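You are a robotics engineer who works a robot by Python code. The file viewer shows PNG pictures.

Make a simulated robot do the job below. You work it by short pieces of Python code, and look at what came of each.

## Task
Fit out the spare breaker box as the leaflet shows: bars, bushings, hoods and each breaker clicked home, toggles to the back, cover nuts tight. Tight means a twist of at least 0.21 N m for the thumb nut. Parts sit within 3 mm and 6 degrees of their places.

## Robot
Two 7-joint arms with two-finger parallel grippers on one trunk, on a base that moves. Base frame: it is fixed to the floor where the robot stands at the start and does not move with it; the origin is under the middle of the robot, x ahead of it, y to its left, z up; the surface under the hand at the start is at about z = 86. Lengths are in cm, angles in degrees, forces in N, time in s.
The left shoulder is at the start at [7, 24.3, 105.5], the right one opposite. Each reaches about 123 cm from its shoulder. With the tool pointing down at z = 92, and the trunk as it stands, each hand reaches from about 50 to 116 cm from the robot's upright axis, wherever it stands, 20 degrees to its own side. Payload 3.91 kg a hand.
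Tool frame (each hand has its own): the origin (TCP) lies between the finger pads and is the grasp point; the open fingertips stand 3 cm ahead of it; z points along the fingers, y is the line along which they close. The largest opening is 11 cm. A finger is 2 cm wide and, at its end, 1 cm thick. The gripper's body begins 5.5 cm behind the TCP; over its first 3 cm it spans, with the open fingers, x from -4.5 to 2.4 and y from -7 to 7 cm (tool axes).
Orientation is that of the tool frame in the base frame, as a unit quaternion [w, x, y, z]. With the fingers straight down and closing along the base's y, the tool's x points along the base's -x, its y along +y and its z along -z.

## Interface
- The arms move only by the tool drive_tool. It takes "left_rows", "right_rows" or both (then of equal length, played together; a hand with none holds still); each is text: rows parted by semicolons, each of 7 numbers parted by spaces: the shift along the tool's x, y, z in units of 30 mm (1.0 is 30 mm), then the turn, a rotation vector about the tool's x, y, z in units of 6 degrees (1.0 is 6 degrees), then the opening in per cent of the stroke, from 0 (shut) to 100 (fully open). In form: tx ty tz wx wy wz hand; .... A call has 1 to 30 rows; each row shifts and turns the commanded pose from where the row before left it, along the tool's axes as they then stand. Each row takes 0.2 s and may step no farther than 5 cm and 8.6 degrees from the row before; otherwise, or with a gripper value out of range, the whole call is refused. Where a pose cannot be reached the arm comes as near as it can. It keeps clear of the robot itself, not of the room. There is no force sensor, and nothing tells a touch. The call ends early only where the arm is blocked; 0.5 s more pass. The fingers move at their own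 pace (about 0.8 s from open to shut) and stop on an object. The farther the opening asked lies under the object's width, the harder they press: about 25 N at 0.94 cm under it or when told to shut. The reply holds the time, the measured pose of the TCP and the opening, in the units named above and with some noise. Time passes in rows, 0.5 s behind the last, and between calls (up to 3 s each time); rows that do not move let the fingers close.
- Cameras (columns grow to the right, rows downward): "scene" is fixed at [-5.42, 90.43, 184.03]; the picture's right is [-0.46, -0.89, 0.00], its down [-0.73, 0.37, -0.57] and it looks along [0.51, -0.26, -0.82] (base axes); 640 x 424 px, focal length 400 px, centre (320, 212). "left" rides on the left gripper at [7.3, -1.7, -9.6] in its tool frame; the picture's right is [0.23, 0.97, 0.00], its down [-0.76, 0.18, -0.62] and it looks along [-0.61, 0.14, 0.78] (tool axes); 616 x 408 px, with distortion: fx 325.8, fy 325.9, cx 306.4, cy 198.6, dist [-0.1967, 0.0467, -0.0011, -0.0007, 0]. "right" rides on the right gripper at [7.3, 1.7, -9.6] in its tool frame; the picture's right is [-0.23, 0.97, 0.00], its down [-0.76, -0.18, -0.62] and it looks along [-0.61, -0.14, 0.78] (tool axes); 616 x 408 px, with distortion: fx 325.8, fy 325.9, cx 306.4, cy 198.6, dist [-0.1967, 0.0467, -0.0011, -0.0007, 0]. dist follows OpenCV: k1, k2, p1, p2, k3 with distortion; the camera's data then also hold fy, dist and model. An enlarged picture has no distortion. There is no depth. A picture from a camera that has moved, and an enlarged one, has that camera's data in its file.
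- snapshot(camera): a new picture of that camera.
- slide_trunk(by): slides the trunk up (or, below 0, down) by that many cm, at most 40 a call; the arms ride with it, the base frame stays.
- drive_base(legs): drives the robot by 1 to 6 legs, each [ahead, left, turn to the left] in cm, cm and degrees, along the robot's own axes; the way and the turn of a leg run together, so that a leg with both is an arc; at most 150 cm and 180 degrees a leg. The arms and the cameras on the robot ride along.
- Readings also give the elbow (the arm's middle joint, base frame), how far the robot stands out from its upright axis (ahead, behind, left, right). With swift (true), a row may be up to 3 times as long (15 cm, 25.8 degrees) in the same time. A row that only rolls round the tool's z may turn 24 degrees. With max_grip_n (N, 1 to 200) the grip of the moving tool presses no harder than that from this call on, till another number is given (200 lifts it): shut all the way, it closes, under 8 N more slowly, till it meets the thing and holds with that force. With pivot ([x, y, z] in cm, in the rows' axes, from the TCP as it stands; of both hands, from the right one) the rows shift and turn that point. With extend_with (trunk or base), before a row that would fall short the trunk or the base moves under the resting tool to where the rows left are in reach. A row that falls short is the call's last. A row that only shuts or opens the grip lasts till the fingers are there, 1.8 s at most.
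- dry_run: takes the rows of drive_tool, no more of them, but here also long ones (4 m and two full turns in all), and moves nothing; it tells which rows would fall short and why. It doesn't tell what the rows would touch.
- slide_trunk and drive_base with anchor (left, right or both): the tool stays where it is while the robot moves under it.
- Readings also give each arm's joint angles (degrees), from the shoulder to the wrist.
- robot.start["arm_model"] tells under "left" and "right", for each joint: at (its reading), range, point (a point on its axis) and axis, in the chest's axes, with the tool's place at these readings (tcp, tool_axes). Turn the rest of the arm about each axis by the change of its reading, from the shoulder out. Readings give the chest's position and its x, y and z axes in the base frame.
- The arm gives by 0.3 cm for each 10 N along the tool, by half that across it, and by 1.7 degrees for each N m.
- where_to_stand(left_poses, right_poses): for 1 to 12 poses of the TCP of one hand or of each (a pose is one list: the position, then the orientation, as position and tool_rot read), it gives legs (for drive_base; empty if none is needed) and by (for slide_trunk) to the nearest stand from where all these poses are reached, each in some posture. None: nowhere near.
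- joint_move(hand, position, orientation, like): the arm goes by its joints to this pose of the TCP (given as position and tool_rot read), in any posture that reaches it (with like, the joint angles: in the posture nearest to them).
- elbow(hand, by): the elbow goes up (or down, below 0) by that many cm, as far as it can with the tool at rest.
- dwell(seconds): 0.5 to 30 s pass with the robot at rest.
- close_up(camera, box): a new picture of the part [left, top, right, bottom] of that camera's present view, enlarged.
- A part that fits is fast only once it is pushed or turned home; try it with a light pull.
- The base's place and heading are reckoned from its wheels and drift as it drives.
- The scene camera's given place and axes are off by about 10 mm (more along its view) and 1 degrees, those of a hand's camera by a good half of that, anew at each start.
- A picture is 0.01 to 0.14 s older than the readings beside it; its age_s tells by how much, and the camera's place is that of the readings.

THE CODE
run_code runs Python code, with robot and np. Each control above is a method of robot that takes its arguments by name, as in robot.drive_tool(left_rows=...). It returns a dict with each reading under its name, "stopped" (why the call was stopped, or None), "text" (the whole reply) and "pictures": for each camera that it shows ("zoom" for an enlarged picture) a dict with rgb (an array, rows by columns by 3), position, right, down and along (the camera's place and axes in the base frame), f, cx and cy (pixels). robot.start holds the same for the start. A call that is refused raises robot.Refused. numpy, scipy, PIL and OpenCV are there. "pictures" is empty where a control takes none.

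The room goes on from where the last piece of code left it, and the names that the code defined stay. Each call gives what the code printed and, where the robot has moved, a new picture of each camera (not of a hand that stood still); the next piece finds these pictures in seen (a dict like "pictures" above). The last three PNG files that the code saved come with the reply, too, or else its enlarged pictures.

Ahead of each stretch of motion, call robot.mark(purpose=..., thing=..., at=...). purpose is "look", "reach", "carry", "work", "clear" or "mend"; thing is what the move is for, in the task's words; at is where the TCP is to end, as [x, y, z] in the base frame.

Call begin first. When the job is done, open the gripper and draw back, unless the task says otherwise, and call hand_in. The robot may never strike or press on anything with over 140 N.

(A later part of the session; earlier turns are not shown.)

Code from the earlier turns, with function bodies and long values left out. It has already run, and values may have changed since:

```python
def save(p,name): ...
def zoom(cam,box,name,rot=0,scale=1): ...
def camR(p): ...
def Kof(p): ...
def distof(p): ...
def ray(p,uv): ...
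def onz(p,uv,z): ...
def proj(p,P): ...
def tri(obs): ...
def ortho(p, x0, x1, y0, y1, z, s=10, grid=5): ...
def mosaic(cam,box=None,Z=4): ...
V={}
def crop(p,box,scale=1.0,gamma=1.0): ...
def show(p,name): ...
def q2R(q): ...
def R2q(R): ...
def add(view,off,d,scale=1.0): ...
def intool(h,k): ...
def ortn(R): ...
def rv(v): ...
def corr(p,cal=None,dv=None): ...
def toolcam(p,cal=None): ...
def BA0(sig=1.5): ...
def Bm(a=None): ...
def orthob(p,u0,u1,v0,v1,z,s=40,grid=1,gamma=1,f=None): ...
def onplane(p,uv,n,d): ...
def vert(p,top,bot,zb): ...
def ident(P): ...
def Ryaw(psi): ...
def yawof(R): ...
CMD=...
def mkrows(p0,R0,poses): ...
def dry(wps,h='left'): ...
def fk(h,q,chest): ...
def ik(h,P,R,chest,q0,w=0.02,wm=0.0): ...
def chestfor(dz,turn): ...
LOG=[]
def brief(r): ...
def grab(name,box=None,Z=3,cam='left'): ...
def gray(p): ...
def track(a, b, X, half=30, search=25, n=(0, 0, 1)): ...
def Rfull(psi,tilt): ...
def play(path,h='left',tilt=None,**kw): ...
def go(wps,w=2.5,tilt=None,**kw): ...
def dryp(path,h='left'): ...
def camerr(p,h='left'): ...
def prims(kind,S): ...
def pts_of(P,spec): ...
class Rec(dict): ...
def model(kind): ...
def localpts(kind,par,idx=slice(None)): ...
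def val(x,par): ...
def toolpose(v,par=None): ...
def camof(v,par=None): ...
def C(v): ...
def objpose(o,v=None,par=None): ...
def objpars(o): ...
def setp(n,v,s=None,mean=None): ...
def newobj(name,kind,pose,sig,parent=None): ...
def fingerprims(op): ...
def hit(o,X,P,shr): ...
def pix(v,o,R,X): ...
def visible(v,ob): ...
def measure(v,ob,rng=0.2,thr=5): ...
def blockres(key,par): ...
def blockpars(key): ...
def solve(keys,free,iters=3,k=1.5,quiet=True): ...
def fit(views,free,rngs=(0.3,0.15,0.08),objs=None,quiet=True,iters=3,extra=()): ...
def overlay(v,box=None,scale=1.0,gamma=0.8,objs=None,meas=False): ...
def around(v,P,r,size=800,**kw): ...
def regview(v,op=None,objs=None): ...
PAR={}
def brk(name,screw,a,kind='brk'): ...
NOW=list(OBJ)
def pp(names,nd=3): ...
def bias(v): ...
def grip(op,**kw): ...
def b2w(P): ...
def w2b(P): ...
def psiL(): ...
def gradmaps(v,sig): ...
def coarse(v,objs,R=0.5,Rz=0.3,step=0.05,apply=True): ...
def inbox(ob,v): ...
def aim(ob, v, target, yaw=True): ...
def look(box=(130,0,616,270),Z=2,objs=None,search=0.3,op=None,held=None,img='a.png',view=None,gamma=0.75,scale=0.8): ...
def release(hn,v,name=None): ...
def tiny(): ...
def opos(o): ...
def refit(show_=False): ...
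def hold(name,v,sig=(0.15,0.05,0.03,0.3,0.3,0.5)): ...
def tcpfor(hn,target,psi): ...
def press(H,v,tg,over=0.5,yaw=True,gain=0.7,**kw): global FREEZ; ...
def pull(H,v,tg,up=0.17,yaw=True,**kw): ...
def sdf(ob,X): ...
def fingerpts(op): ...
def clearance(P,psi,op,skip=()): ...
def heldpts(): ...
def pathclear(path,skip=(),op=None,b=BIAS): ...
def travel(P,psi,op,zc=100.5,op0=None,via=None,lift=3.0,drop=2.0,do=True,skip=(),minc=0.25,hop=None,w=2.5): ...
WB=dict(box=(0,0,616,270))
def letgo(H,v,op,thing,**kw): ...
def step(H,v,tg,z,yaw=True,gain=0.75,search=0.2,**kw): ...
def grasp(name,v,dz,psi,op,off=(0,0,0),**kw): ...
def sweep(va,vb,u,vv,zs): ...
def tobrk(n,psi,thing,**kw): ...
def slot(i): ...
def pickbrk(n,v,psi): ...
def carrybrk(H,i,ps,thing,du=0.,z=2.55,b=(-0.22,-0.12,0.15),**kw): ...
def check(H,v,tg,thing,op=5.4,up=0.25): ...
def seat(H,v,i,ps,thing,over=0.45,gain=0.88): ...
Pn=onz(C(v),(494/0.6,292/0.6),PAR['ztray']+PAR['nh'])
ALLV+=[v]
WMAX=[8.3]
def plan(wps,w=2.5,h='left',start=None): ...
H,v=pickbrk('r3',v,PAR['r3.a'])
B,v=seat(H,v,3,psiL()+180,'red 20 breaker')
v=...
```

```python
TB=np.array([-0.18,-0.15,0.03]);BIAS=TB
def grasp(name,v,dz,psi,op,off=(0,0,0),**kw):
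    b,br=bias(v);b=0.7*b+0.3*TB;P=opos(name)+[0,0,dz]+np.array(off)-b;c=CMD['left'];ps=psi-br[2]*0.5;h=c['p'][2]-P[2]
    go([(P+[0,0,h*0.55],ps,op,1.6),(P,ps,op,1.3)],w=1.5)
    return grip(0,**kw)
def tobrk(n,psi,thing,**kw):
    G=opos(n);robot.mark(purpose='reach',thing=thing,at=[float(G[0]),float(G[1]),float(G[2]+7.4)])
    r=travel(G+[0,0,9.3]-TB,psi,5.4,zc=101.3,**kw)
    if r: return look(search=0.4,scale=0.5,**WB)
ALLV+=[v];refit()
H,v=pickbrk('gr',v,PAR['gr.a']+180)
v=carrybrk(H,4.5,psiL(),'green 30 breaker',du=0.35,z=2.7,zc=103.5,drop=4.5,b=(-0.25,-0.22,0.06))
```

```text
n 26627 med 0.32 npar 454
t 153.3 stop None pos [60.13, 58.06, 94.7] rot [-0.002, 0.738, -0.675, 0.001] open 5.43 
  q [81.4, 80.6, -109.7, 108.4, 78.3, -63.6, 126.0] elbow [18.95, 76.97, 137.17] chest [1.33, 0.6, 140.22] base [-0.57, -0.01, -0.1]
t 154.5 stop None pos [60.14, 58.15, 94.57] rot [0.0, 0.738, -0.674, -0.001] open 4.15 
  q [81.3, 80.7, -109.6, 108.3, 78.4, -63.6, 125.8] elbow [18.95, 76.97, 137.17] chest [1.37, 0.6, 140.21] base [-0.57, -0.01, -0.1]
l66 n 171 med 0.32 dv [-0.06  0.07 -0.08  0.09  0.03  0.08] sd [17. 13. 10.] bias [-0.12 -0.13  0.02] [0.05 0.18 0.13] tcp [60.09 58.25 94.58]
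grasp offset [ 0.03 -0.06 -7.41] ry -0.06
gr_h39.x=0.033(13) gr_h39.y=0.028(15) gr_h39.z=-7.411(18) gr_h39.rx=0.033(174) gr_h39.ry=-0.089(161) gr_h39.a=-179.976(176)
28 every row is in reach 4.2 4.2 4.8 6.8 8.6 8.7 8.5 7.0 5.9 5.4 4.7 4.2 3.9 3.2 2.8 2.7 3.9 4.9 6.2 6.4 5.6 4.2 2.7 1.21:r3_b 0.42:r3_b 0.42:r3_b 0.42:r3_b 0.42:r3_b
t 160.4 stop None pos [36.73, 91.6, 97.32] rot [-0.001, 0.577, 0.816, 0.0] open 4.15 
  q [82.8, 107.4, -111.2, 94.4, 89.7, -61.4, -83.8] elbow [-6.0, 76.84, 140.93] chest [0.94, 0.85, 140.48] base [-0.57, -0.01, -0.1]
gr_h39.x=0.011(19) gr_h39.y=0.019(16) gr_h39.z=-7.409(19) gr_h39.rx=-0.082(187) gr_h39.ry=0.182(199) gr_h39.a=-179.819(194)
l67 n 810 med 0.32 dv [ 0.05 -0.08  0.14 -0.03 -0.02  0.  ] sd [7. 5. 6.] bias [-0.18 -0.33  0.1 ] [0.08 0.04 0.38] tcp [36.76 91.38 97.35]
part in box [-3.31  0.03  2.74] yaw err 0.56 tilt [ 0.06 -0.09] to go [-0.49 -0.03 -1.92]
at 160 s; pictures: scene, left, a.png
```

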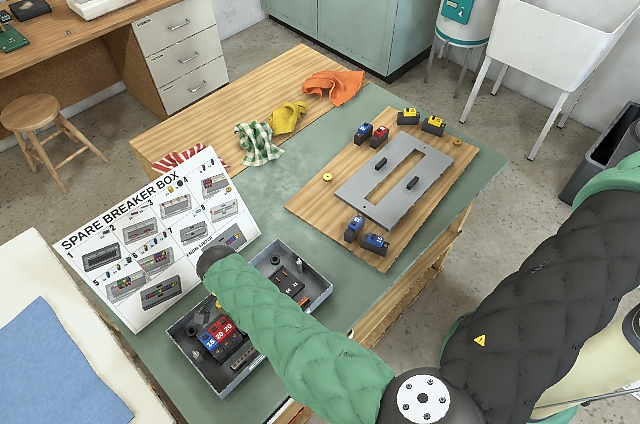

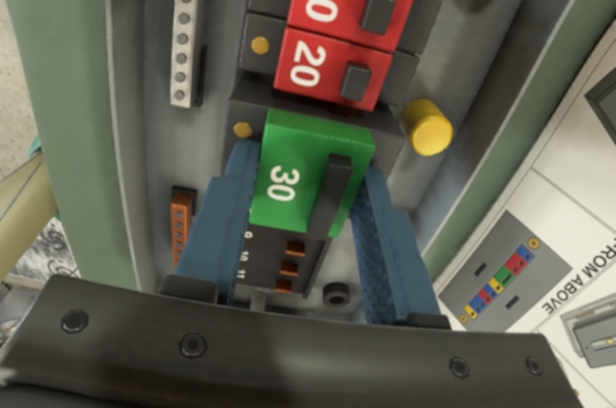

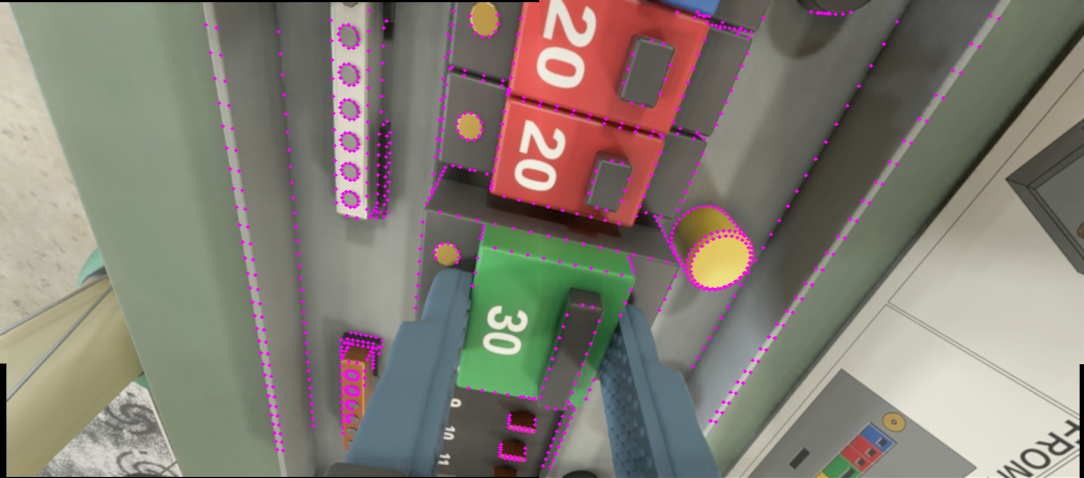

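```python
B,v=seat(H,v,4.5,psiL(),'green 30 breaker',over=0.55)
if B: v=tobrk('y1',PAR['y1.a']+180,'yellow 25 breaker')
```

```text
n 27437 med 0.32 npar 466
part in box [-3.31  0.03  2.74] yaw err 0.55 tilt [ 0.05 -0.07] to go [-0.43 -0.03 -0.64]
t 161.2 stop None pos [36.57, 91.97, 96.61] rot [-0.001, 0.581, 0.814, 0.0] open 4.15 
  q [82.5, 107.1, -111.8, 93.6, 90.1, -60.6, -84.9] elbow [-5.9, 76.86, 141.13] chest [0.95, 0.86, 140.47] base [-0.57, -0.01, -0.1]
gr_h39.x=0.030(27) gr_h39.y=0.023(19) gr_h39.z=-7.400(20) gr_h39.rx=-0.037(211) gr_h39.ry=0.059(242) gr_h39.a=-179.792(221)
l68 n 827 med 0.34 dv [-0.03 -0.06 -0.12  0.04 -0.04 -0.06] sd [6. 5. 5.] bias [-0.23 -0.28  0.01] [0.05 0.07 0.11] tcp [36.55 91.83 96.62]
part in box [-3.82 -0.03  2.02] yaw err 0.04 tilt [-0.01  0.01] to go [ 0.02  0.03 -1.2 ]
part in box [-3.82 -0.03  2.02] yaw err 0.04 tilt [-0.01  0.01] to go [ 0.01  0.02 -1.2 ]
t 162.5 stop None pos [36.6, 91.9, 95.57] rot [0.0, 0.581, 0.814, 0.0] open 4.15 
  q [81.9, 106.1, -113.0, 92.6, 90.8, -58.8, -85.2] elbow [-4.91, 77.09, 140.53] chest [0.85, 0.65, 140.46] base [-0.57, -0.01, -0.1]
gr_h39.x=0.037(22) gr_h39.y=0.039(20) gr_h39.z=-7.379(25) gr_h39.rx=0.023(217) gr_h39.ry=0.052(198) gr_h39.a=-179.933(229)
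l69 n 805 med 0.35 dv [-0.07 -0.11  0.02 -0.05 -0.03 -0.05] sd [5. 4. 5.] bias [-0.23 -0.28  0.54] [ 0.01 -0.05  0.17] tcp [36.57 91.83 95.4 ]
part in box [-3.81 -0.01  0.82] yaw err -0.06 tilt [ 0.03 -0.06] to go [ 0.01  0.01 -0.  ]
force ~18 N
t 163.2 stop None pos [36.6, 91.9, 95.57] rot [0.0, 0.581, 0.814, 0.0] open 4.15 
  q [81.8, 106.4, -112.7, 93.0, 90.6, -58.9, -85.0] elbow [-4.9, 77.11, 140.77] chest [1.07, 0.93, 140.42] base [-0.57, -0.01, -0.1]
gr_h39.x=0.039(22) gr_h39.y=0.041(20) gr_h39.z=-7.376(25) gr_h39.rx=0.032(217) gr_h39.ry=0.049(197) gr_h39.a=-179.912(228)
l70 n 796 med 0.35 dv [-0.07 -0.11  0.01 -0.06 -0.04 -0.06] sd [5. 4. 5.] bias [-0.23 -0.27 -0.2 ] [-0.02 -0.05  0.17] tcp [36.57 91.84 95.4 ]
part in box [-3.81 -0.01  0.83] yaw err -0.04 tilt [ 0.01 -0.09] to go [ 0.01  0.01 -0.01]
hand rose -0.001 of 0.20
t 164.2 stop None pos [36.54, 91.96, 95.64] rot [0.0, 0.581, 0.814, -0.001] open 5.35 
  q [81.8, 106.4, -112.5, 93.0, 90.7, -59.2, -85.1] elbow [-5.2, 77.26, 140.66] chest [1.05, 0.91, 140.45] base [-0.57, -0.01, -0.1]
l71 n 778 med 0.34 dv [-0.12 -0.01 -0.08 -0.1  -0.13 -0.08] sd [4. 4. 5.] bias [-0.26 -0.24  0.04] [-0.06  0.    0.19] tcp [36.54 91.87 95.64]
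gr_b.x=-3.824(18) gr_b.y=-0.010(8) gr_b.z=0.829(27) gr_b.a=-0.056(206) box.x=37.782(21) box.y=88.256(21) box.z=87.198(33) box.a=-70.965(31)
hand sprang up 0.238
26 every row is in reach 0.41:gr_b 0.59:gr_b 2.2 3.8 5.8 6.9 4.3 4.2 5.7 8.0 6.9 6.7 7.3 9.8 9.8 8.0 8.0 7.8 5.1 4.8 5.1 4.8 3.8 2.0 1.24:y1 0.97:y1
t 170.0 stop None pos [79.81, 12.53, 96.48] rot [0.0, 0.222, 0.975, 0.0] open 5.35 
  q [79.4, 35.1, -101.3, 94.0, 79.1, -73.2, 35.8] elbow [52.68, 52.56, 131.66] chest [1.7, 0.23, 140.58] base [-0.57, -0.01, -0.1]
l72 n 326 med 0.49 dv [-0.06 -0.02 -0.08 -0.05 -0.12  0.01] sd [ 8.  9. 11.] bias [ 0.04 -0.09  0.07] [ 0.06 -0.02  0.04] tcp [79.84 12.58 96.52]
at 170 s; pictures: scene, left, b.png, a.png
```

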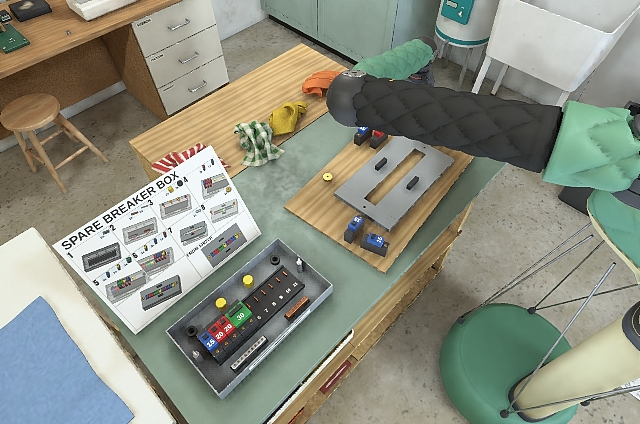

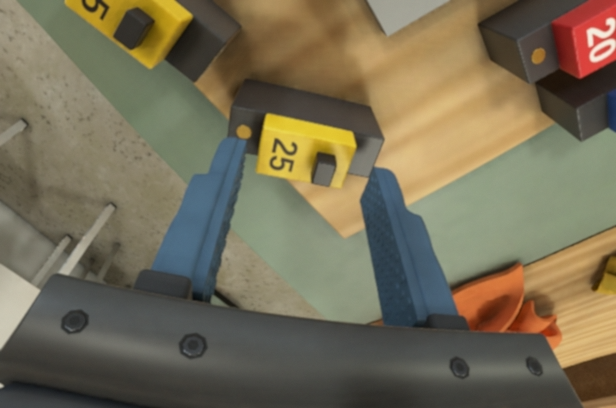

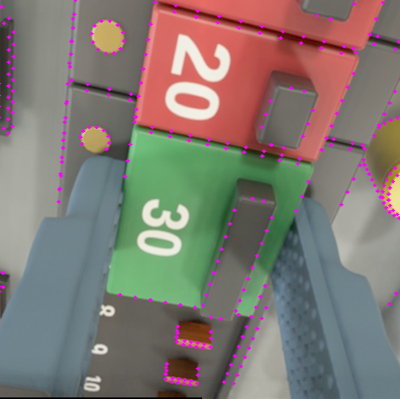

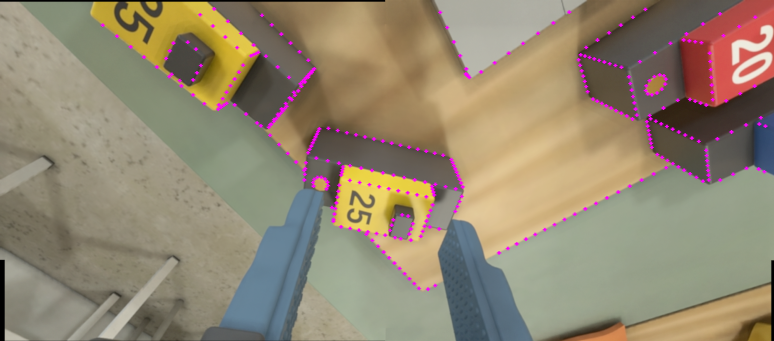

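```python
def brief(r):
    LOG.append({k:v for k,v in r.items() if k!='pictures'})
    print('t',r.get('t'),r['stopped'] or '',r.get('left_position'),'open',r.get('left_opening'),'j7',r['left_joint angles'][6],'elbz',r['left_elbow'][2])
def pp(names,nd=2): print(' '.join('%s=%.*f'%(n,nd,PAR[n]) for n in names if not n.startswith('box.')))
ALLV+=[v];refit()
H,v=pickbrk('y1',v,PAR['y1.a']+180)
CB=dict(du=0.3,z=2.7,zc=103.5,drop=4.5,b=(-0.21,-0.28,0.06))
v=carrybrk(H,6,psiL(),'yellow 25 breaker',**CB)
```

```text
n 28541 med 0.32 npar 482
t 171.1  [79.59, 12.49, 94.68] open 5.35 j7 36.0 elbz 130.87
t 172.3  [79.62, 12.5, 94.64] open 4.15 j7 35.9 elbz 130.65
l73 n 210 med 0.48 dv [-0.    0.04 -0.01  0.06 -0.09 -0.02] sd [ 7. 11. 11.] bias [ 0.01 -0.09  0.08] [0.02 0.07 0.12] tcp [79.66 12.54 94.59]
grasp offset [ 0.01  0.03 -7.41] ry 0.07
y1_h41.x=0.02 y1_h41.y=0.02 y1_h41.z=-7.41 y1_h41.rx=-0.04 y1_h41.ry=-0.10 y1_h41.a=179.96
27 every row is in reach 1.8 1.8 1.8 3.1 5.0 3.4 2.6 2.9 5.8 5.8 5.9 7.6 7.6 5.4 5.0 5.2 6.7 3.7 2.1 2.3 6.2 3.7 1.19:gr_b 0.29:gr_b 0.30:gr_b 0.30:gr_b 0.30:gr_b
t 178.0  [37.95, 88.03, 97.21] open 4.15 j7 -79.4 elbz 140.74
y1_h41.x=0.01 y1_h41.y=0.01 y1_h41.z=-7.41 y1_h41.rx=-0.21 y1_h41.ry=0.06 y1_h41.a=179.88
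l74 n 851 med 0.28 dv [-0.15  0.07  0.1  -0.01 -0.03 -0.03] sd [6. 5. 5.] bias [-0.14 -0.28  0.11] [0.03 0.02 0.05] tcp [37.98 87.95 97.36]
part in box [0.34 0.07 2.75] yaw err -0.07 tilt [ 0.19 -0.03] to go [-0.34 -0.07 -1.93]
at 178 s; pictures: scene, left, a.png
```

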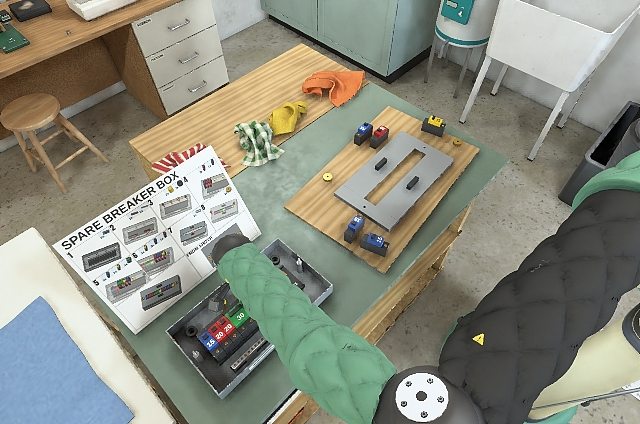

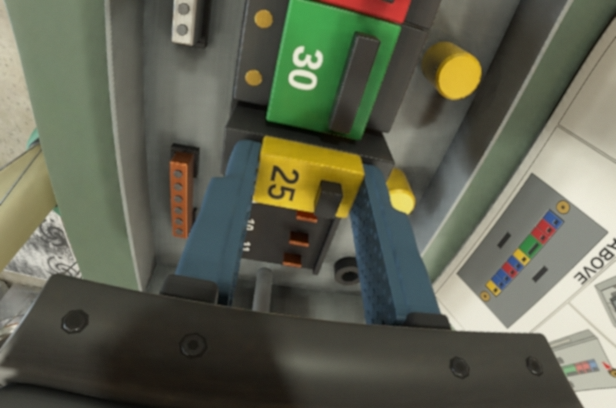

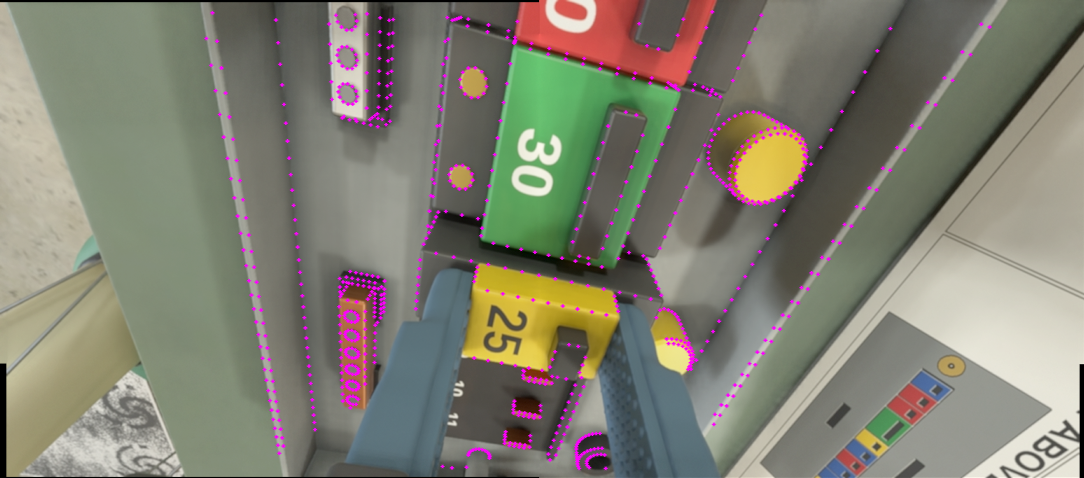

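```python
B,v=seat(H,v,6,psiL(),'yellow 25 breaker')
if B: v=tobrk('b2',PAR['b2.a']+180,'blue 15 breaker')
```

```text
n 29392 med 0.32 npar 494
part in box [0.34 0.07 2.75] yaw err -0.07 tilt [ 0.18 -0.02] to go [-0.3  -0.07 -0.65]
t 178.7  [37.77, 88.27, 96.66] open 4.15 j7 -79.7 elbz 140.71
y1_h41.x=0.01 y1_h41.y=0.02 y1_h41.z=-7.41 y1_h41.rx=-0.09 y1_h41.ry=0.20 y1_h41.a=180.11
l75 n 833 med 0.28 dv [ 0.   -0.07  0.03 -0.09 -0.01 -0.06] sd [6. 5. 5.] bias [-0.11 -0.26  0.08] [0.04 0.   0.04] tcp [37.85 88.24 96.68]
part in box [0.02 0.04 2.07] yaw err 0.19 tilt [ 0.1  -0.16] to go [-0.02 -0.04 -1.25]
part in box [0.02 0.04 2.07] yaw err 0.19 tilt [ 0.1  -0.16] to go [-0.02 -0.03 -1.25]
t 179.9  [37.87, 88.32, 95.45] open 4.15 j7 -79.9 elbz 140.65
y1_h41.x=0.04 y1_h41.y=0.04 y1_h41.z=-7.36 y1_h41.rx=-0.02 y1_h41.ry=0.45 y1_h41.a=180.04
l76 n 770 med 0.29 dv [-0.   -0.07 -0.08 -0.02  0.03 -0.06] sd [5. 5. 5.] bias [-0.1  -0.29  0.49] [0.01 0.04 0.08] tcp [37.82 88.22 95.39]
part in box [ 0.   -0.03  0.83] yaw err 0.06 tilt [-0.01 -0.42] to go [-0.    0.03 -0.01]
force ~14 N
t 180.6  [37.87, 88.33, 95.45] open 4.15 j7 -79.8 elbz 140.45
y1_h41.x=0.04 y1_h41.y=0.05 y1_h41.z=-7.36 y1_h41.rx=-0.01 y1_h41.ry=0.45 y1_h41.a=180.04
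l77 n 764 med 0.30 dv [ 0.   -0.07 -0.09 -0.01  0.03 -0.05] sd [5. 5. 5.] bias [-0.1  -0.29 -0.12] [-0.01  0.03  0.09] tcp [37.83 88.22 95.39]
part in box [ 0.01 -0.03  0.83] yaw err 0.07 tilt [-0.02 -0.45] to go [-0.01  0.03 -0.01]
hand rose -0.005 of 0.20
t 181.6  [37.73, 88.23, 95.6] open 5.44 j7 -79.9 elbz 141.04
l78 n 664 med 0.33 dv [ 0.06 -0.03 -0.05 -0.03 -0.04 -0.07] sd [5. 5. 5.] bias [-0.17 -0.28  0.05] [-0.06  0.1   0.09] tcp [37.75 88.22 95.56]
y1_b.x=-0.04 y1_b.y=-0.01 y1_b.z=0.84 y1_b.a=0.25
hand sprang up 0.176
19 every row is in reach 0.53:y1_b 0.58:y1_b 1.9 3.2 4.4 5.9 5.6 4.7 4.4 4.2 4.3 5.5 5.4 4.8 4.4 3.6 1.9 1.25:b2 1.00:b2
t 185.7  [47.16, 53.07, 96.64] open 5.44 j7 68.7 elbz 138.86
l79 n 461 med 0.46 dv [ 0.02  0.13 -0.03  0.08  0.05  0.01] sd [8. 6. 8.] bias [-0.28 -0.17  0.17] [0.19 0.19 0.11] tcp [47.1  53.14 96.62]
at 186 s; pictures: scene, left, b.png, a.png
```

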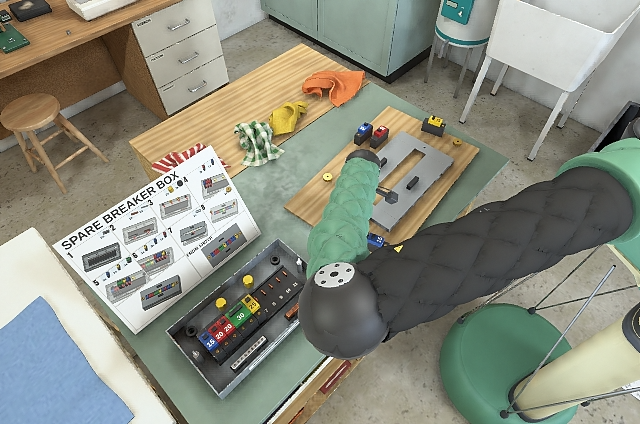

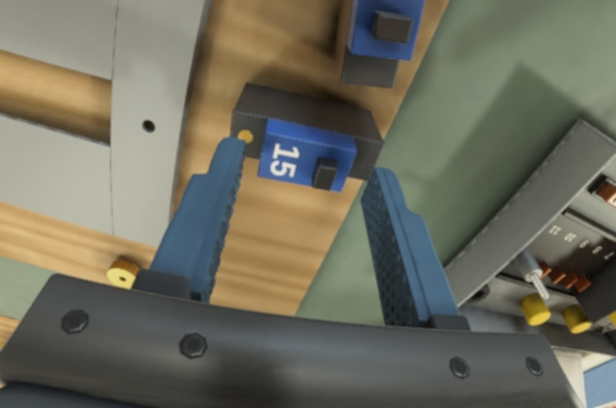

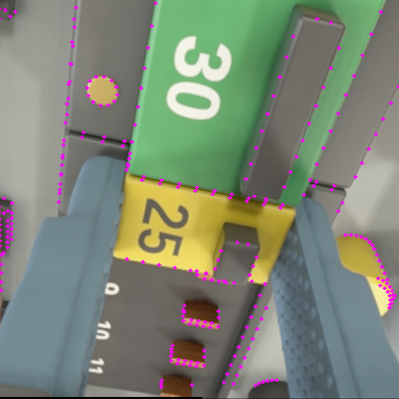

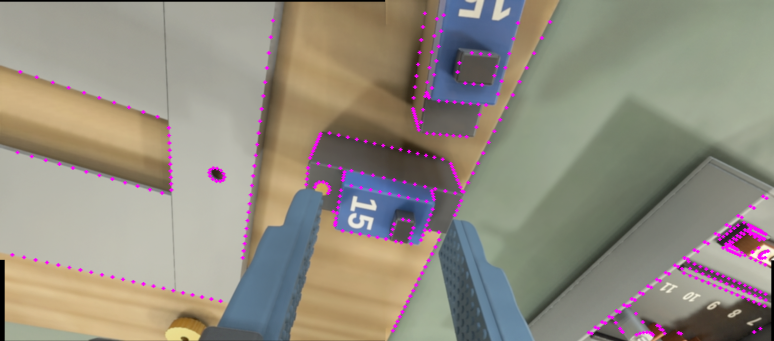

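```python
import io,contextlib
def cycle(n,v,psi,i,thing,nxt=None,ps=None):
    ps=ps or psiL();buf=io.StringIO()
    try:
        with contextlib.redirect_stdout(buf):
            ALLV.append(v);refit()
            H,v=pickbrk(n,v,psi);globals()['H']=H;globals()['v']=v
            v=carrybrk(H,i,ps,thing,**CB);assert v;globals()['v']=v
            e=inbox(H,v)[0]-slot(i);assert abs(e[1])<0.4 and 0<e[0]<0.7 and 1.6<e[2]<2.2
            B,v=seat(H,v,i,ps,thing);globals()['v']=v;assert B
            if nxt: v=tobrk(*nxt);globals()['v']=v
    finally:
        L=buf.getvalue().split('\n')
        print('\n'.join(l[:150] for l in L if l.startswith(('part in','force','hand','NOT','CAME','STOP','grasp')) or '_b.x' in l or 'reach' in l or 'short' in l));print('\n'.join(L[-3:]))
cycle('b2',v,PAR['b2.a']+180,7,'blue 15 breaker',('r2',PAR['r2.a']+180,'red 20 breaker'))
```

```text
grasp offset [-0.03 -0.03 -7.45] ry 0.30
21 every row is in reach 2.6 2.6 2.6 3.4 5.0 5.8 6.1 5.1 2.9 2.0 2.0 2.0 2.7 4.8 4.5 2.6 0.89:y1_b 0.31:y1_b 0.31:y1_b 0.31:y1_b 0.31:y1_b
part in box [ 2.82 -0.01  2.72] yaw err 0.11 tilt [ 0.01 -0.49] to go [-0.28  0.01 -1.9 ]
part in box [ 2.83 -0.01  2.69] yaw err 0.18 tilt [ 0.01 -0.42] to go [-0.26  0.   -0.59]
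part in box [ 2.51 -0.03  2.07] yaw err 0.01 tilt [ 0.1  -0.39] to go [ 0.03  0.03 -1.25]
part in box [ 2.51 -0.03  2.07] yaw err 0.01 tilt [ 0.1  -0.39] to go [ 0.02  0.02 -1.25]
part in box [ 2.53 -0.03  0.89] yaw err 0.37 tilt [ 0.08 -0.65] to go [ 0.01  0.03 -0.07]
force ~22 N
part in box [ 2.52 -0.03  0.89] yaw err 0.37 tilt [ 0.04 -0.67] to go [ 0.01  0.03 -0.07]
hand rose -0.001 of 0.20
b2_b.x=2.49 b2_b.y=-0.02 b2_b.z=0.85 b2_b.a=0.54
hand sprang up 0.237
21 every row is in reach 0.37:b2_b 0.76:b2_b 2.5 4.3 4.9 4.2 4.8 7.8 10.0 10.7 9.7 9.7 9.7 8.4 8.3 5.7 4.5 3.8 2.1 1.27:r2 0.99:r2
t 200.0  [76.18, 26.86, 96.59] open 5.46 j7 77.8 elbz 134.04
l86 n 425 med 0.41 dv [ 0.    0.04  0.02 -0.04 -0.15  0.07] sd [8. 6. 8.] bias [-0.05 -0.02  0.16] [ 0.15 -0.26  0.25] tcp [76.09 26.94 96.64]
at 200 s; pictures: scene, left, b.png, a.png
```

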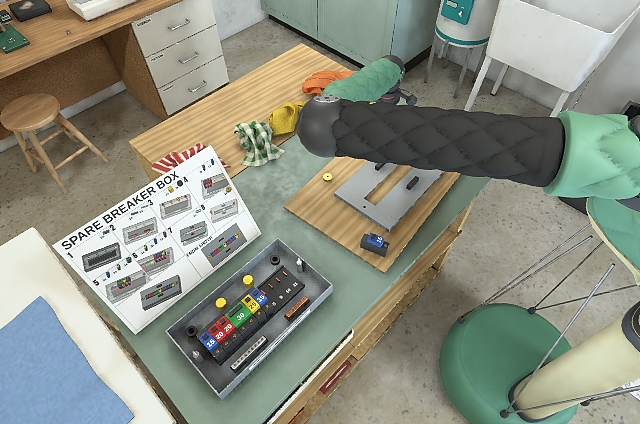

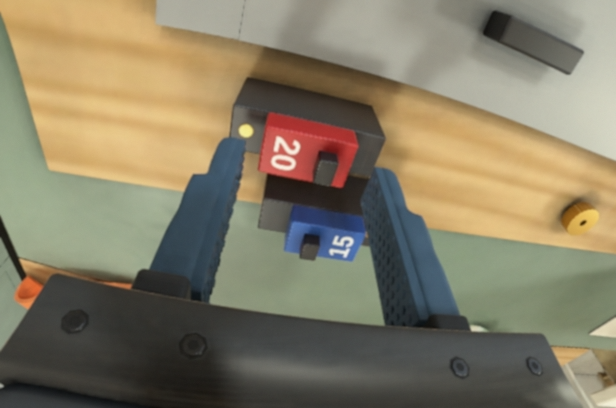

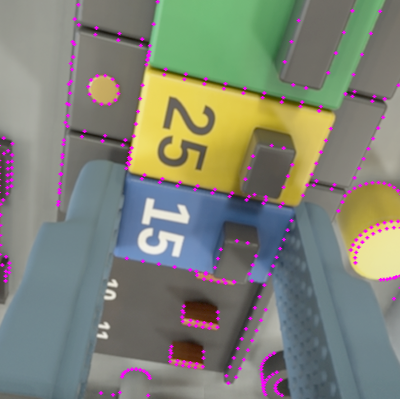

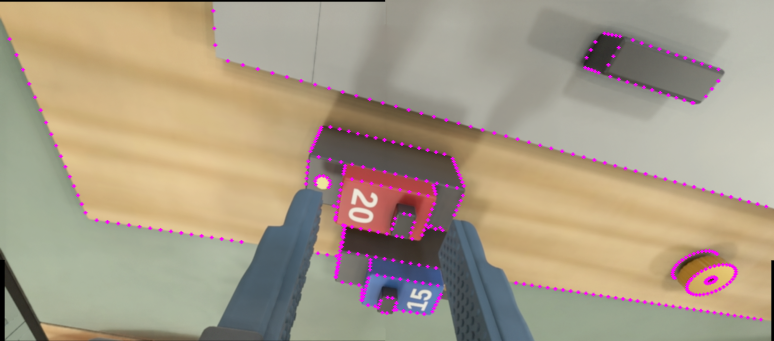

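```python
cycle('r2',v,PAR['r2.a']+180,8,'red 20 breaker',('b4',PAR['b4.a']+180,'blue 15 breaker'))
```

```text
grasp offset [ 0.02  0.05 -7.41] ry -0.07
23 every row is in reach 2.2 2.2 2.8 3.0 4.3 5.7 6.2 6.1 7.6 7.6 7.6 8.2 9.9 6.8 4.2 2.1 2.1 3.6 1.14:b2_b 0.29:b2_b 0.28:b2_b 0.28:b2_b 0.28:b2_b
part in box [ 5.41 -0.05  2.65] yaw err 0.00 tilt [ 0.03 -0.12] to go [-0.34  0.05 -1.83]
part in box [ 5.42 -0.05  2.65] yaw err 0.00 tilt [ 0.01 -0.08] to go [-0.3   0.04 -0.55]
part in box [5.07 0.03 2.18] yaw err 0.12 tilt [-0.06 -0.06] to go [ 0.   -0.03 -1.36]
part in box [5.07 0.03 2.18] yaw err 0.12 tilt [-0.06 -0.06] to go [ 0.   -0.02 -1.36]
part in box [ 5.06 -0.02  0.83] yaw err 0.13 tilt [-0.03 -0.29] to go [ 0.01  0.02 -0.01]
force ~14 N
part in box [ 5.07 -0.02  0.81] yaw err 0.11 tilt [-0.03 -0.29] to go [-0.    0.02  0.01]
hand rose -0.019 of 0.20
r2_b.x=5.04 r2_b.y=-0.01 r2_b.z=0.82 r2_b.a=0.23
hand sprang up 0.200
21 every row is in reach 0.41:r2_b 0.50:r2_b 2.2 3.7 4.9 4.2 4.6 7.2 10.3 10.7 9.9 9.8 9.8 9.8 8.2 5.9 4.4 3.2 1.8 1.25:b4 0.99:b4
t 215.2  [79.95, 30.81, 96.73] open 5.46 j7 -108.7 elbz 135.57
l93 n 223 med 0.64 dv [-0.04  0.09 -0.02 -0.07  0.   -0.05] sd [11.  9. 16.] bias [-0.16 -0.18  0.14] [-0.25  0.02  0.21] tcp [79.86 30.83 96.59]
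at 215 s; pictures: scene, left, b.png, a.png
```

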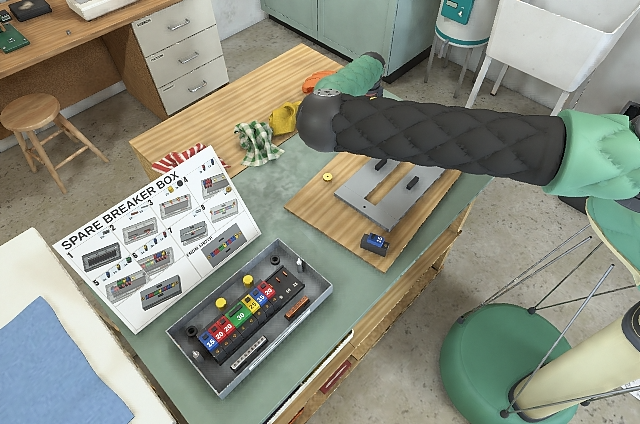

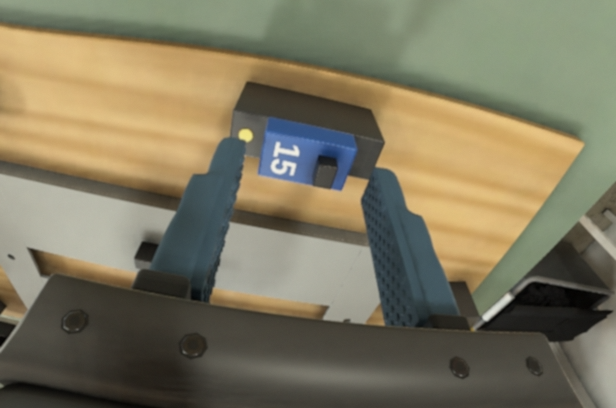

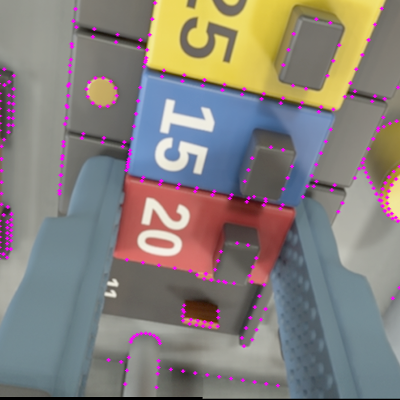

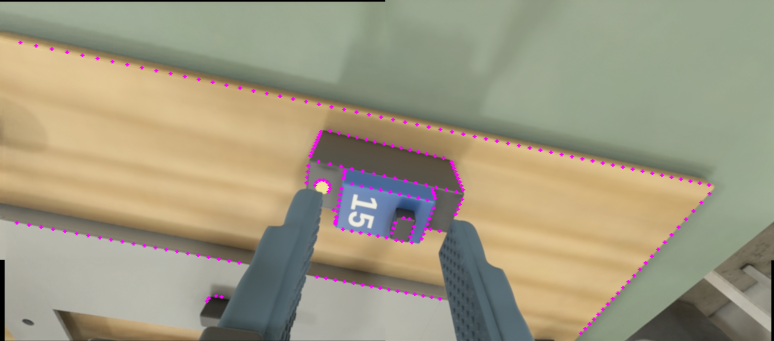

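```python
cycle('b4',v,PAR['b4.a']+180,9,'blue 15 breaker',('b3',PAR['b3.a']+180,'blue 15 breaker'))
```

```text
grasp offset [ 0.03  0.19 -7.31] ry 0.17
22 every row is in reach 7.4 7.4 7.7 8.6 9.3 8.6 8.0 7.7 7.6 7.6 7.8 9.3 8.4 5.0 2.1 2.1 3.5 1.23:r2_b 0.30:r2_b 0.29:r2_b 0.29:r2_b 0.29:r2_b
part in box [ 7.92 -0.12  2.87] yaw err 0.05 tilt [ 0.04 -0.34] to go [-0.31  0.12 -2.05]
part in box [ 7.93 -0.12  2.86] yaw err 0.07 tilt [ 0.04 -0.3 ] to go [-0.28  0.11 -0.76]
part in box [7.68 0.07 2.07] yaw err -0.00 tilt [ 0.1  -0.27] to go [-0.07 -0.07 -1.25]
part in box [7.68 0.07 2.07] yaw err -0.00 tilt [ 0.1  -0.27] to go [-0.06 -0.06 -1.25]
part in box [ 7.62 -0.01  0.82] yaw err 0.10 tilt [ 0.13 -0.51] to go [-0.01  0.01 -0.  ]
force ~14 N
part in box [ 7.62 -0.01  0.82] yaw err 0.09 tilt [ 0.13 -0.54] to go [-0.01  0.01 -0.  ]
hand rose -0.000 of 0.20
b4_b.x=7.57 b4_b.y=-0.01 b4_b.z=0.82 b4_b.a=0.15
hand sprang up 0.101
13 every row is in reach 0.37:b4_b 0.40:b4_b 1.8 3.2 4.2 4.2 5.8 6.8 4.7 3.8 2.0 1.23:b3 0.97:b3
t 228.4  [40.05, 50.55, 96.74] open 5.43 j7 -8.7 elbz 139.12
l100 n 241 med 0.47 dv [-0.05  0.05  0.04  0.    0.01 -0.01] sd [ 9. 11. 15.] bias [-0.11 -0.4   0.24] [ 0.15 -0.03  0.1 ] tcp [40.02 50.55 96.71]
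at 228 s; pictures: scene, left, b.png, a.png
```

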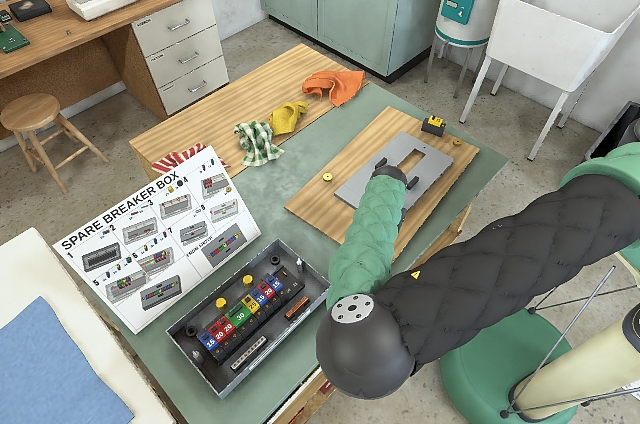

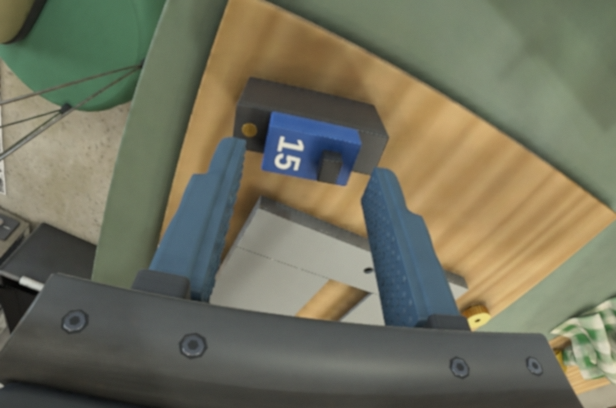

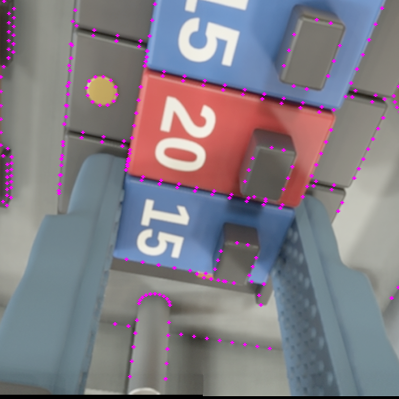

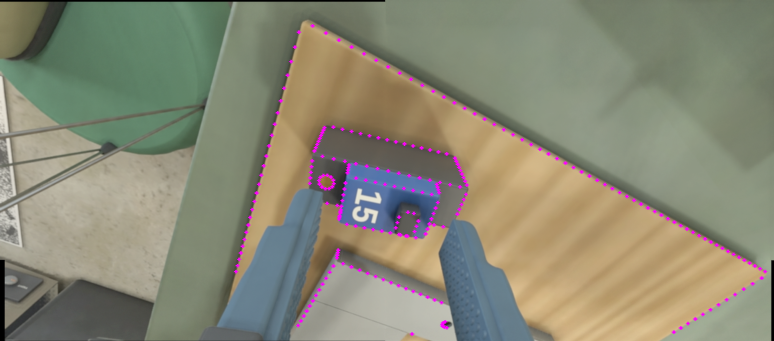

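```python
CB.update(zc=104.6,drop=5.5)
cycle('b3',v,PAR['b3.a']+180,10,'blue 15 breaker',('y2',PAR['y2.a']+180,'yellow 25 breaker'))
```

```text
grasp offset [ 0.09  0.01 -7.39] ry -0.07
16 every row is in reach 6.0 6.0 6.3 8.0 10.7 10.9 7.4 4.1 3.2 3.0 2.0 0.55:b4_b 0.30:b4_b 0.31:b4_b 0.31:b4_b 0.31:b4_b
part in box [10.53  0.05  2.64] yaw err 0.21 tilt [0.11 0.05] to go [-0.39 -0.05 -1.82]
part in box [10.53  0.05  2.65] yaw err 0.17 tilt [0.12 0.06] to go [-0.34 -0.04 -0.55]
part in box [10.11 -0.02  2.23] yaw err 0.32 tilt [-0.02 -0.04] to go [ 0.03  0.02 -1.41]
part in box [10.11 -0.02  2.23] yaw err 0.32 tilt [-0.02 -0.04] to go [ 0.03  0.02 -1.41]
part in box [10.12 -0.01  0.84] yaw err 0.35 tilt [-0.   -0.24] to go [ 0.02  0.01 -0.03]
force ~13 N
part in box [10.14 -0.03  0.8 ] yaw err 0.30 tilt [-0.04 -0.23] to go [0.   0.03 0.02]
hand rose -0.032 of 0.20
b3_b.x=10.11 b3_b.y=-0.01 b3_b.z=0.81 b3_b.a=0.40
hand sprang up 0.188
23 every row is in reach 0.44:b3_b 0.52:b3_b 2.1 3.8 4.5 5.8 9.5 13.1 10.6 9.8 9.8 9.8 8.2 8.0 8.0 8.4 9.8 8.1 5.4 3.6 2.0 1.24:y2 0.96:y2
t 243.0  [72.11, 7.22, 96.53] open 5.44 j7 17.1 elbz 133.61
l107 n 229 med 0.32 dv [ 0.08  0.08  0.08  0.03 -0.08 -0.03] sd [ 9. 11. 12.] bias [ 0.21 -0.1   0.11] [-0.11 -0.06  0.15] tcp [72.07  7.32 96.53]
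at 243 s; pictures: scene, left, b.png, a.png
```

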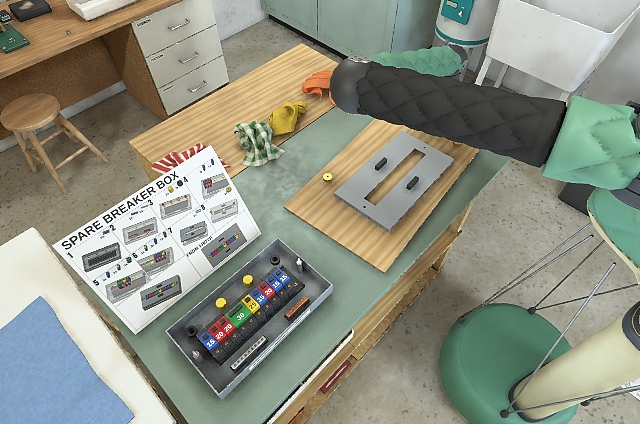

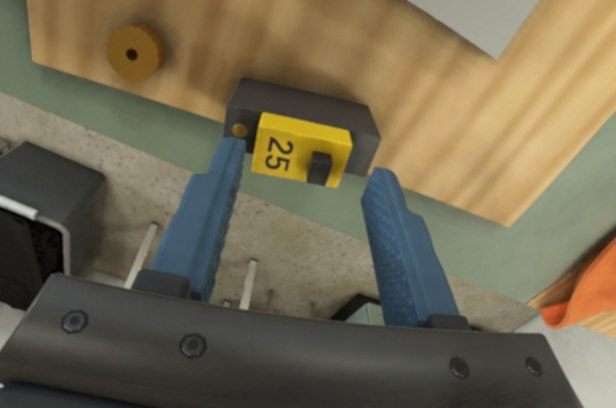

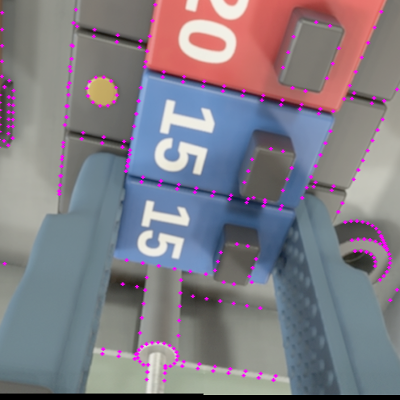

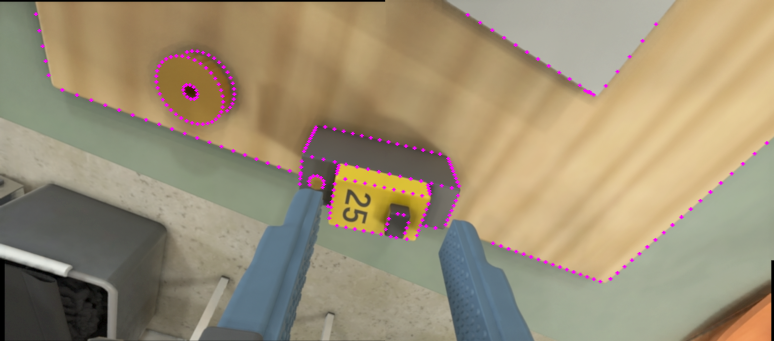

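```python
CB.update(zc=105,drop=6)
cycle('y2',v,PAR['y2.a']+180,11,'yellow 25 breaker',None)
pp(['cvL','cvW','cvH','wiL','wiW','cvhx','cvhr','haL','haW','haY','haH','xL','xW','xH','xt','pou','poH','sdr','cl','cw','pitch','bh','ch'],3);pp(objpars('cover'))
show(crop(V['l38'],[300,300,1200,680],1.2,0.7),'a.png')
```

```text
grasp offset [ 0.05  0.19 -7.42] ry -0.02
26 every row is in reach 4.2 4.2 4.7 6.7 8.6 8.9 9.1 8.9 7.3 7.2 7.2 8.3 9.1 9.1 9.1 10.8 11.3 7.1 3.8 3.0 2.1 0.73:b3_b 0.29:b3_b 0.30:b3_b 0.30:b3_b
part in box [12.95 -0.02  2.78] yaw err 0.27 tilt [-0.05 -0.21] to go [-0.27  0.02 -1.96]
part in box [12.95 -0.02  2.78] yaw err 0.26 tilt [-0.05 -0.21] to go [-0.23  0.02 -0.68]
part in box [12.77  0.04  2.18] yaw err 0.47 tilt [-0.1  -0.27] to go [-0.09 -0.04 -1.36]
part in box [12.77  0.04  2.18] yaw err 0.47 tilt [-0.1  -0.27] to go [-0.07 -0.03 -1.36]
part in box [12.69 -0.    0.8 ] yaw err 0.36 tilt [ 0.12 -0.36] to go [-0.01  0.    0.02]
force ~13 N
part in box [12.69 -0.    0.8 ] yaw err 0.36 tilt [ 0.11 -0.39] to go [-0.01  0.    0.02]
hand rose 0.000 of 0.20
y2_b.x=12.63 y2_b.y=-0.01 y2_b.z=0.82 y2_b.a=0.43
hand sprang up 0.110
y2_b.x=12.63 y2_b.y=-0.01 y2_b.z=0.82 y2_b.a=0.43
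hand sprang up 0.110

cvL=36.987 cvW=20.996 cvH=1.539 wiL=28.420 wiW=4.483 cvhx=16.598 cvhr=0.398 haL=4.823 haW=1.324 haY=6.104 haH=1.811 xL=36.944 xW=20.957 xH=3.734 xt=0.278 pou=16.581 poH=5.023 sdr=0.293 cl=4.181 cw=2.417 pitch=2.536 bh=4.159 ch=1.485
cover.x=59.36 cover.y=30.79 ztray=87.16 cover.a=-68.27
at 254 s; pictures: scene, left, b.png, a.png
```

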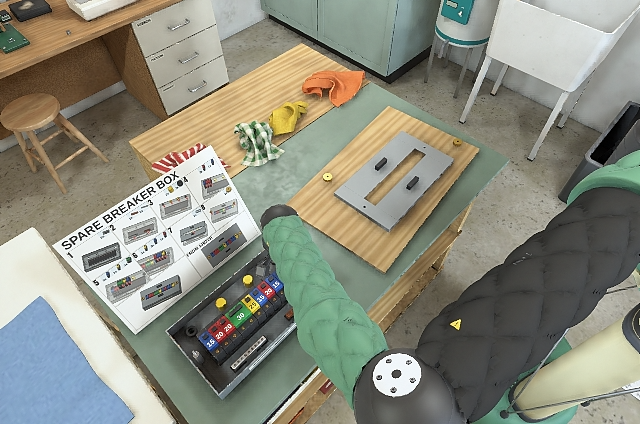

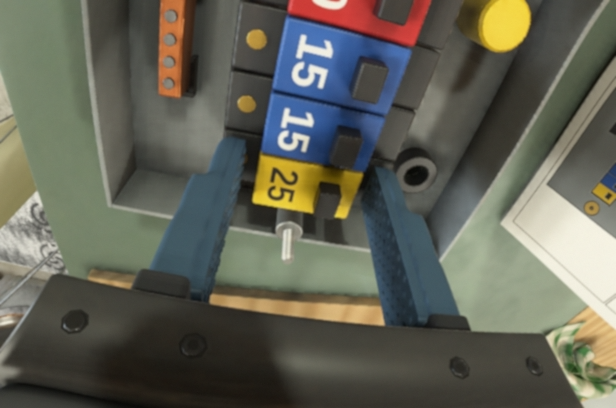

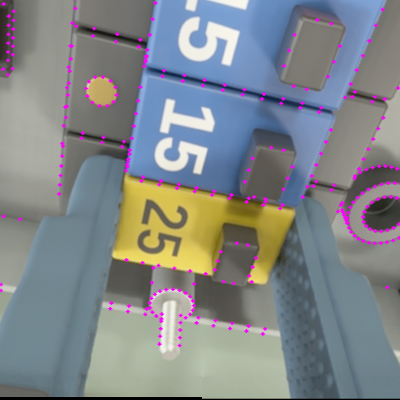

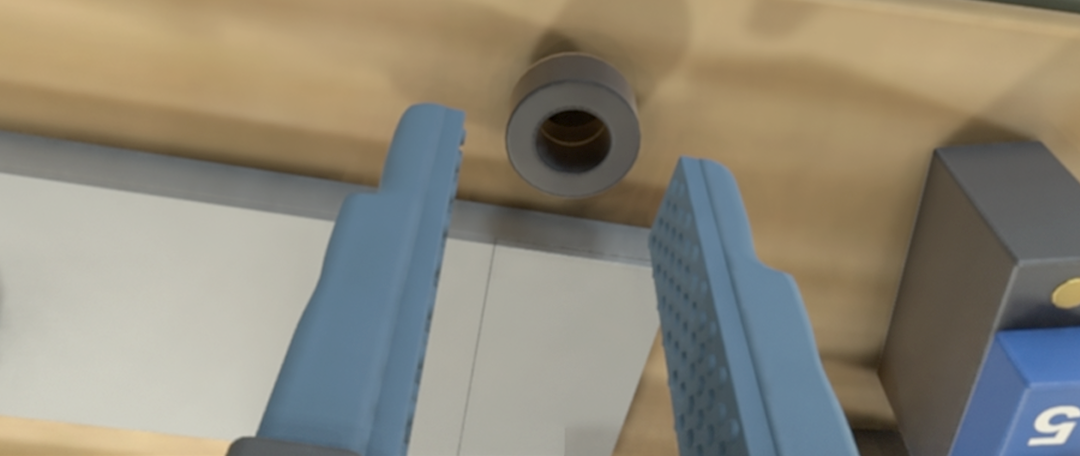

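```python
Pc,Rc=objpose('cover');G=Pc+Rc@[0,-PAR['haY'],PAR['cvH']];print(G)
robot.mark(purpose='reach',thing='cover',at=[float(G[0]),float(G[1]),float(G[2]+3)])
r=travel(G+[0,0,5.8]-[-0.02,-0.2,0.12],PAR['cover.a']+180,2.6,zc=101.3)
v=look(search=0.4,scale=0.6,**WB)
grab('s4',[160,235,340,402],Z=6,cam='scene');regview('s4')
show(orthob(C('s4'),-20,20,-12,13,PAR['box.z']+5,s=32,grid=0,gamma=0.8,f=lambda P:b2w(P-[0,0,PAR['box.z']])),'b.png')
```

```text
[53.69 28.53 88.7 ]
18 every row is in reach 0.42:y2_b 0.45:y2_b 1.9 3.4 4.6 7.0 10.7 12.3 10.2 9.8 9.8 9.8 8.0 6.8 4.7 2.5 1.47:cover 1.20:cover
t 257.9  [53.8, 28.56, 94.49] open 2.65 j7 4.1 elbz 134.86
l114 n 218 med 0.44 dv [ 0.11 -0.    0.07 -0.1   0.03  0.05] sd [10. 13. 10.] bias [ 0.07 -0.17  0.13] [-0.08  0.03  0.51] tcp [53.77 28.56 94.51]
at 258 s; pictures: scene, left, a.png, b.png
```

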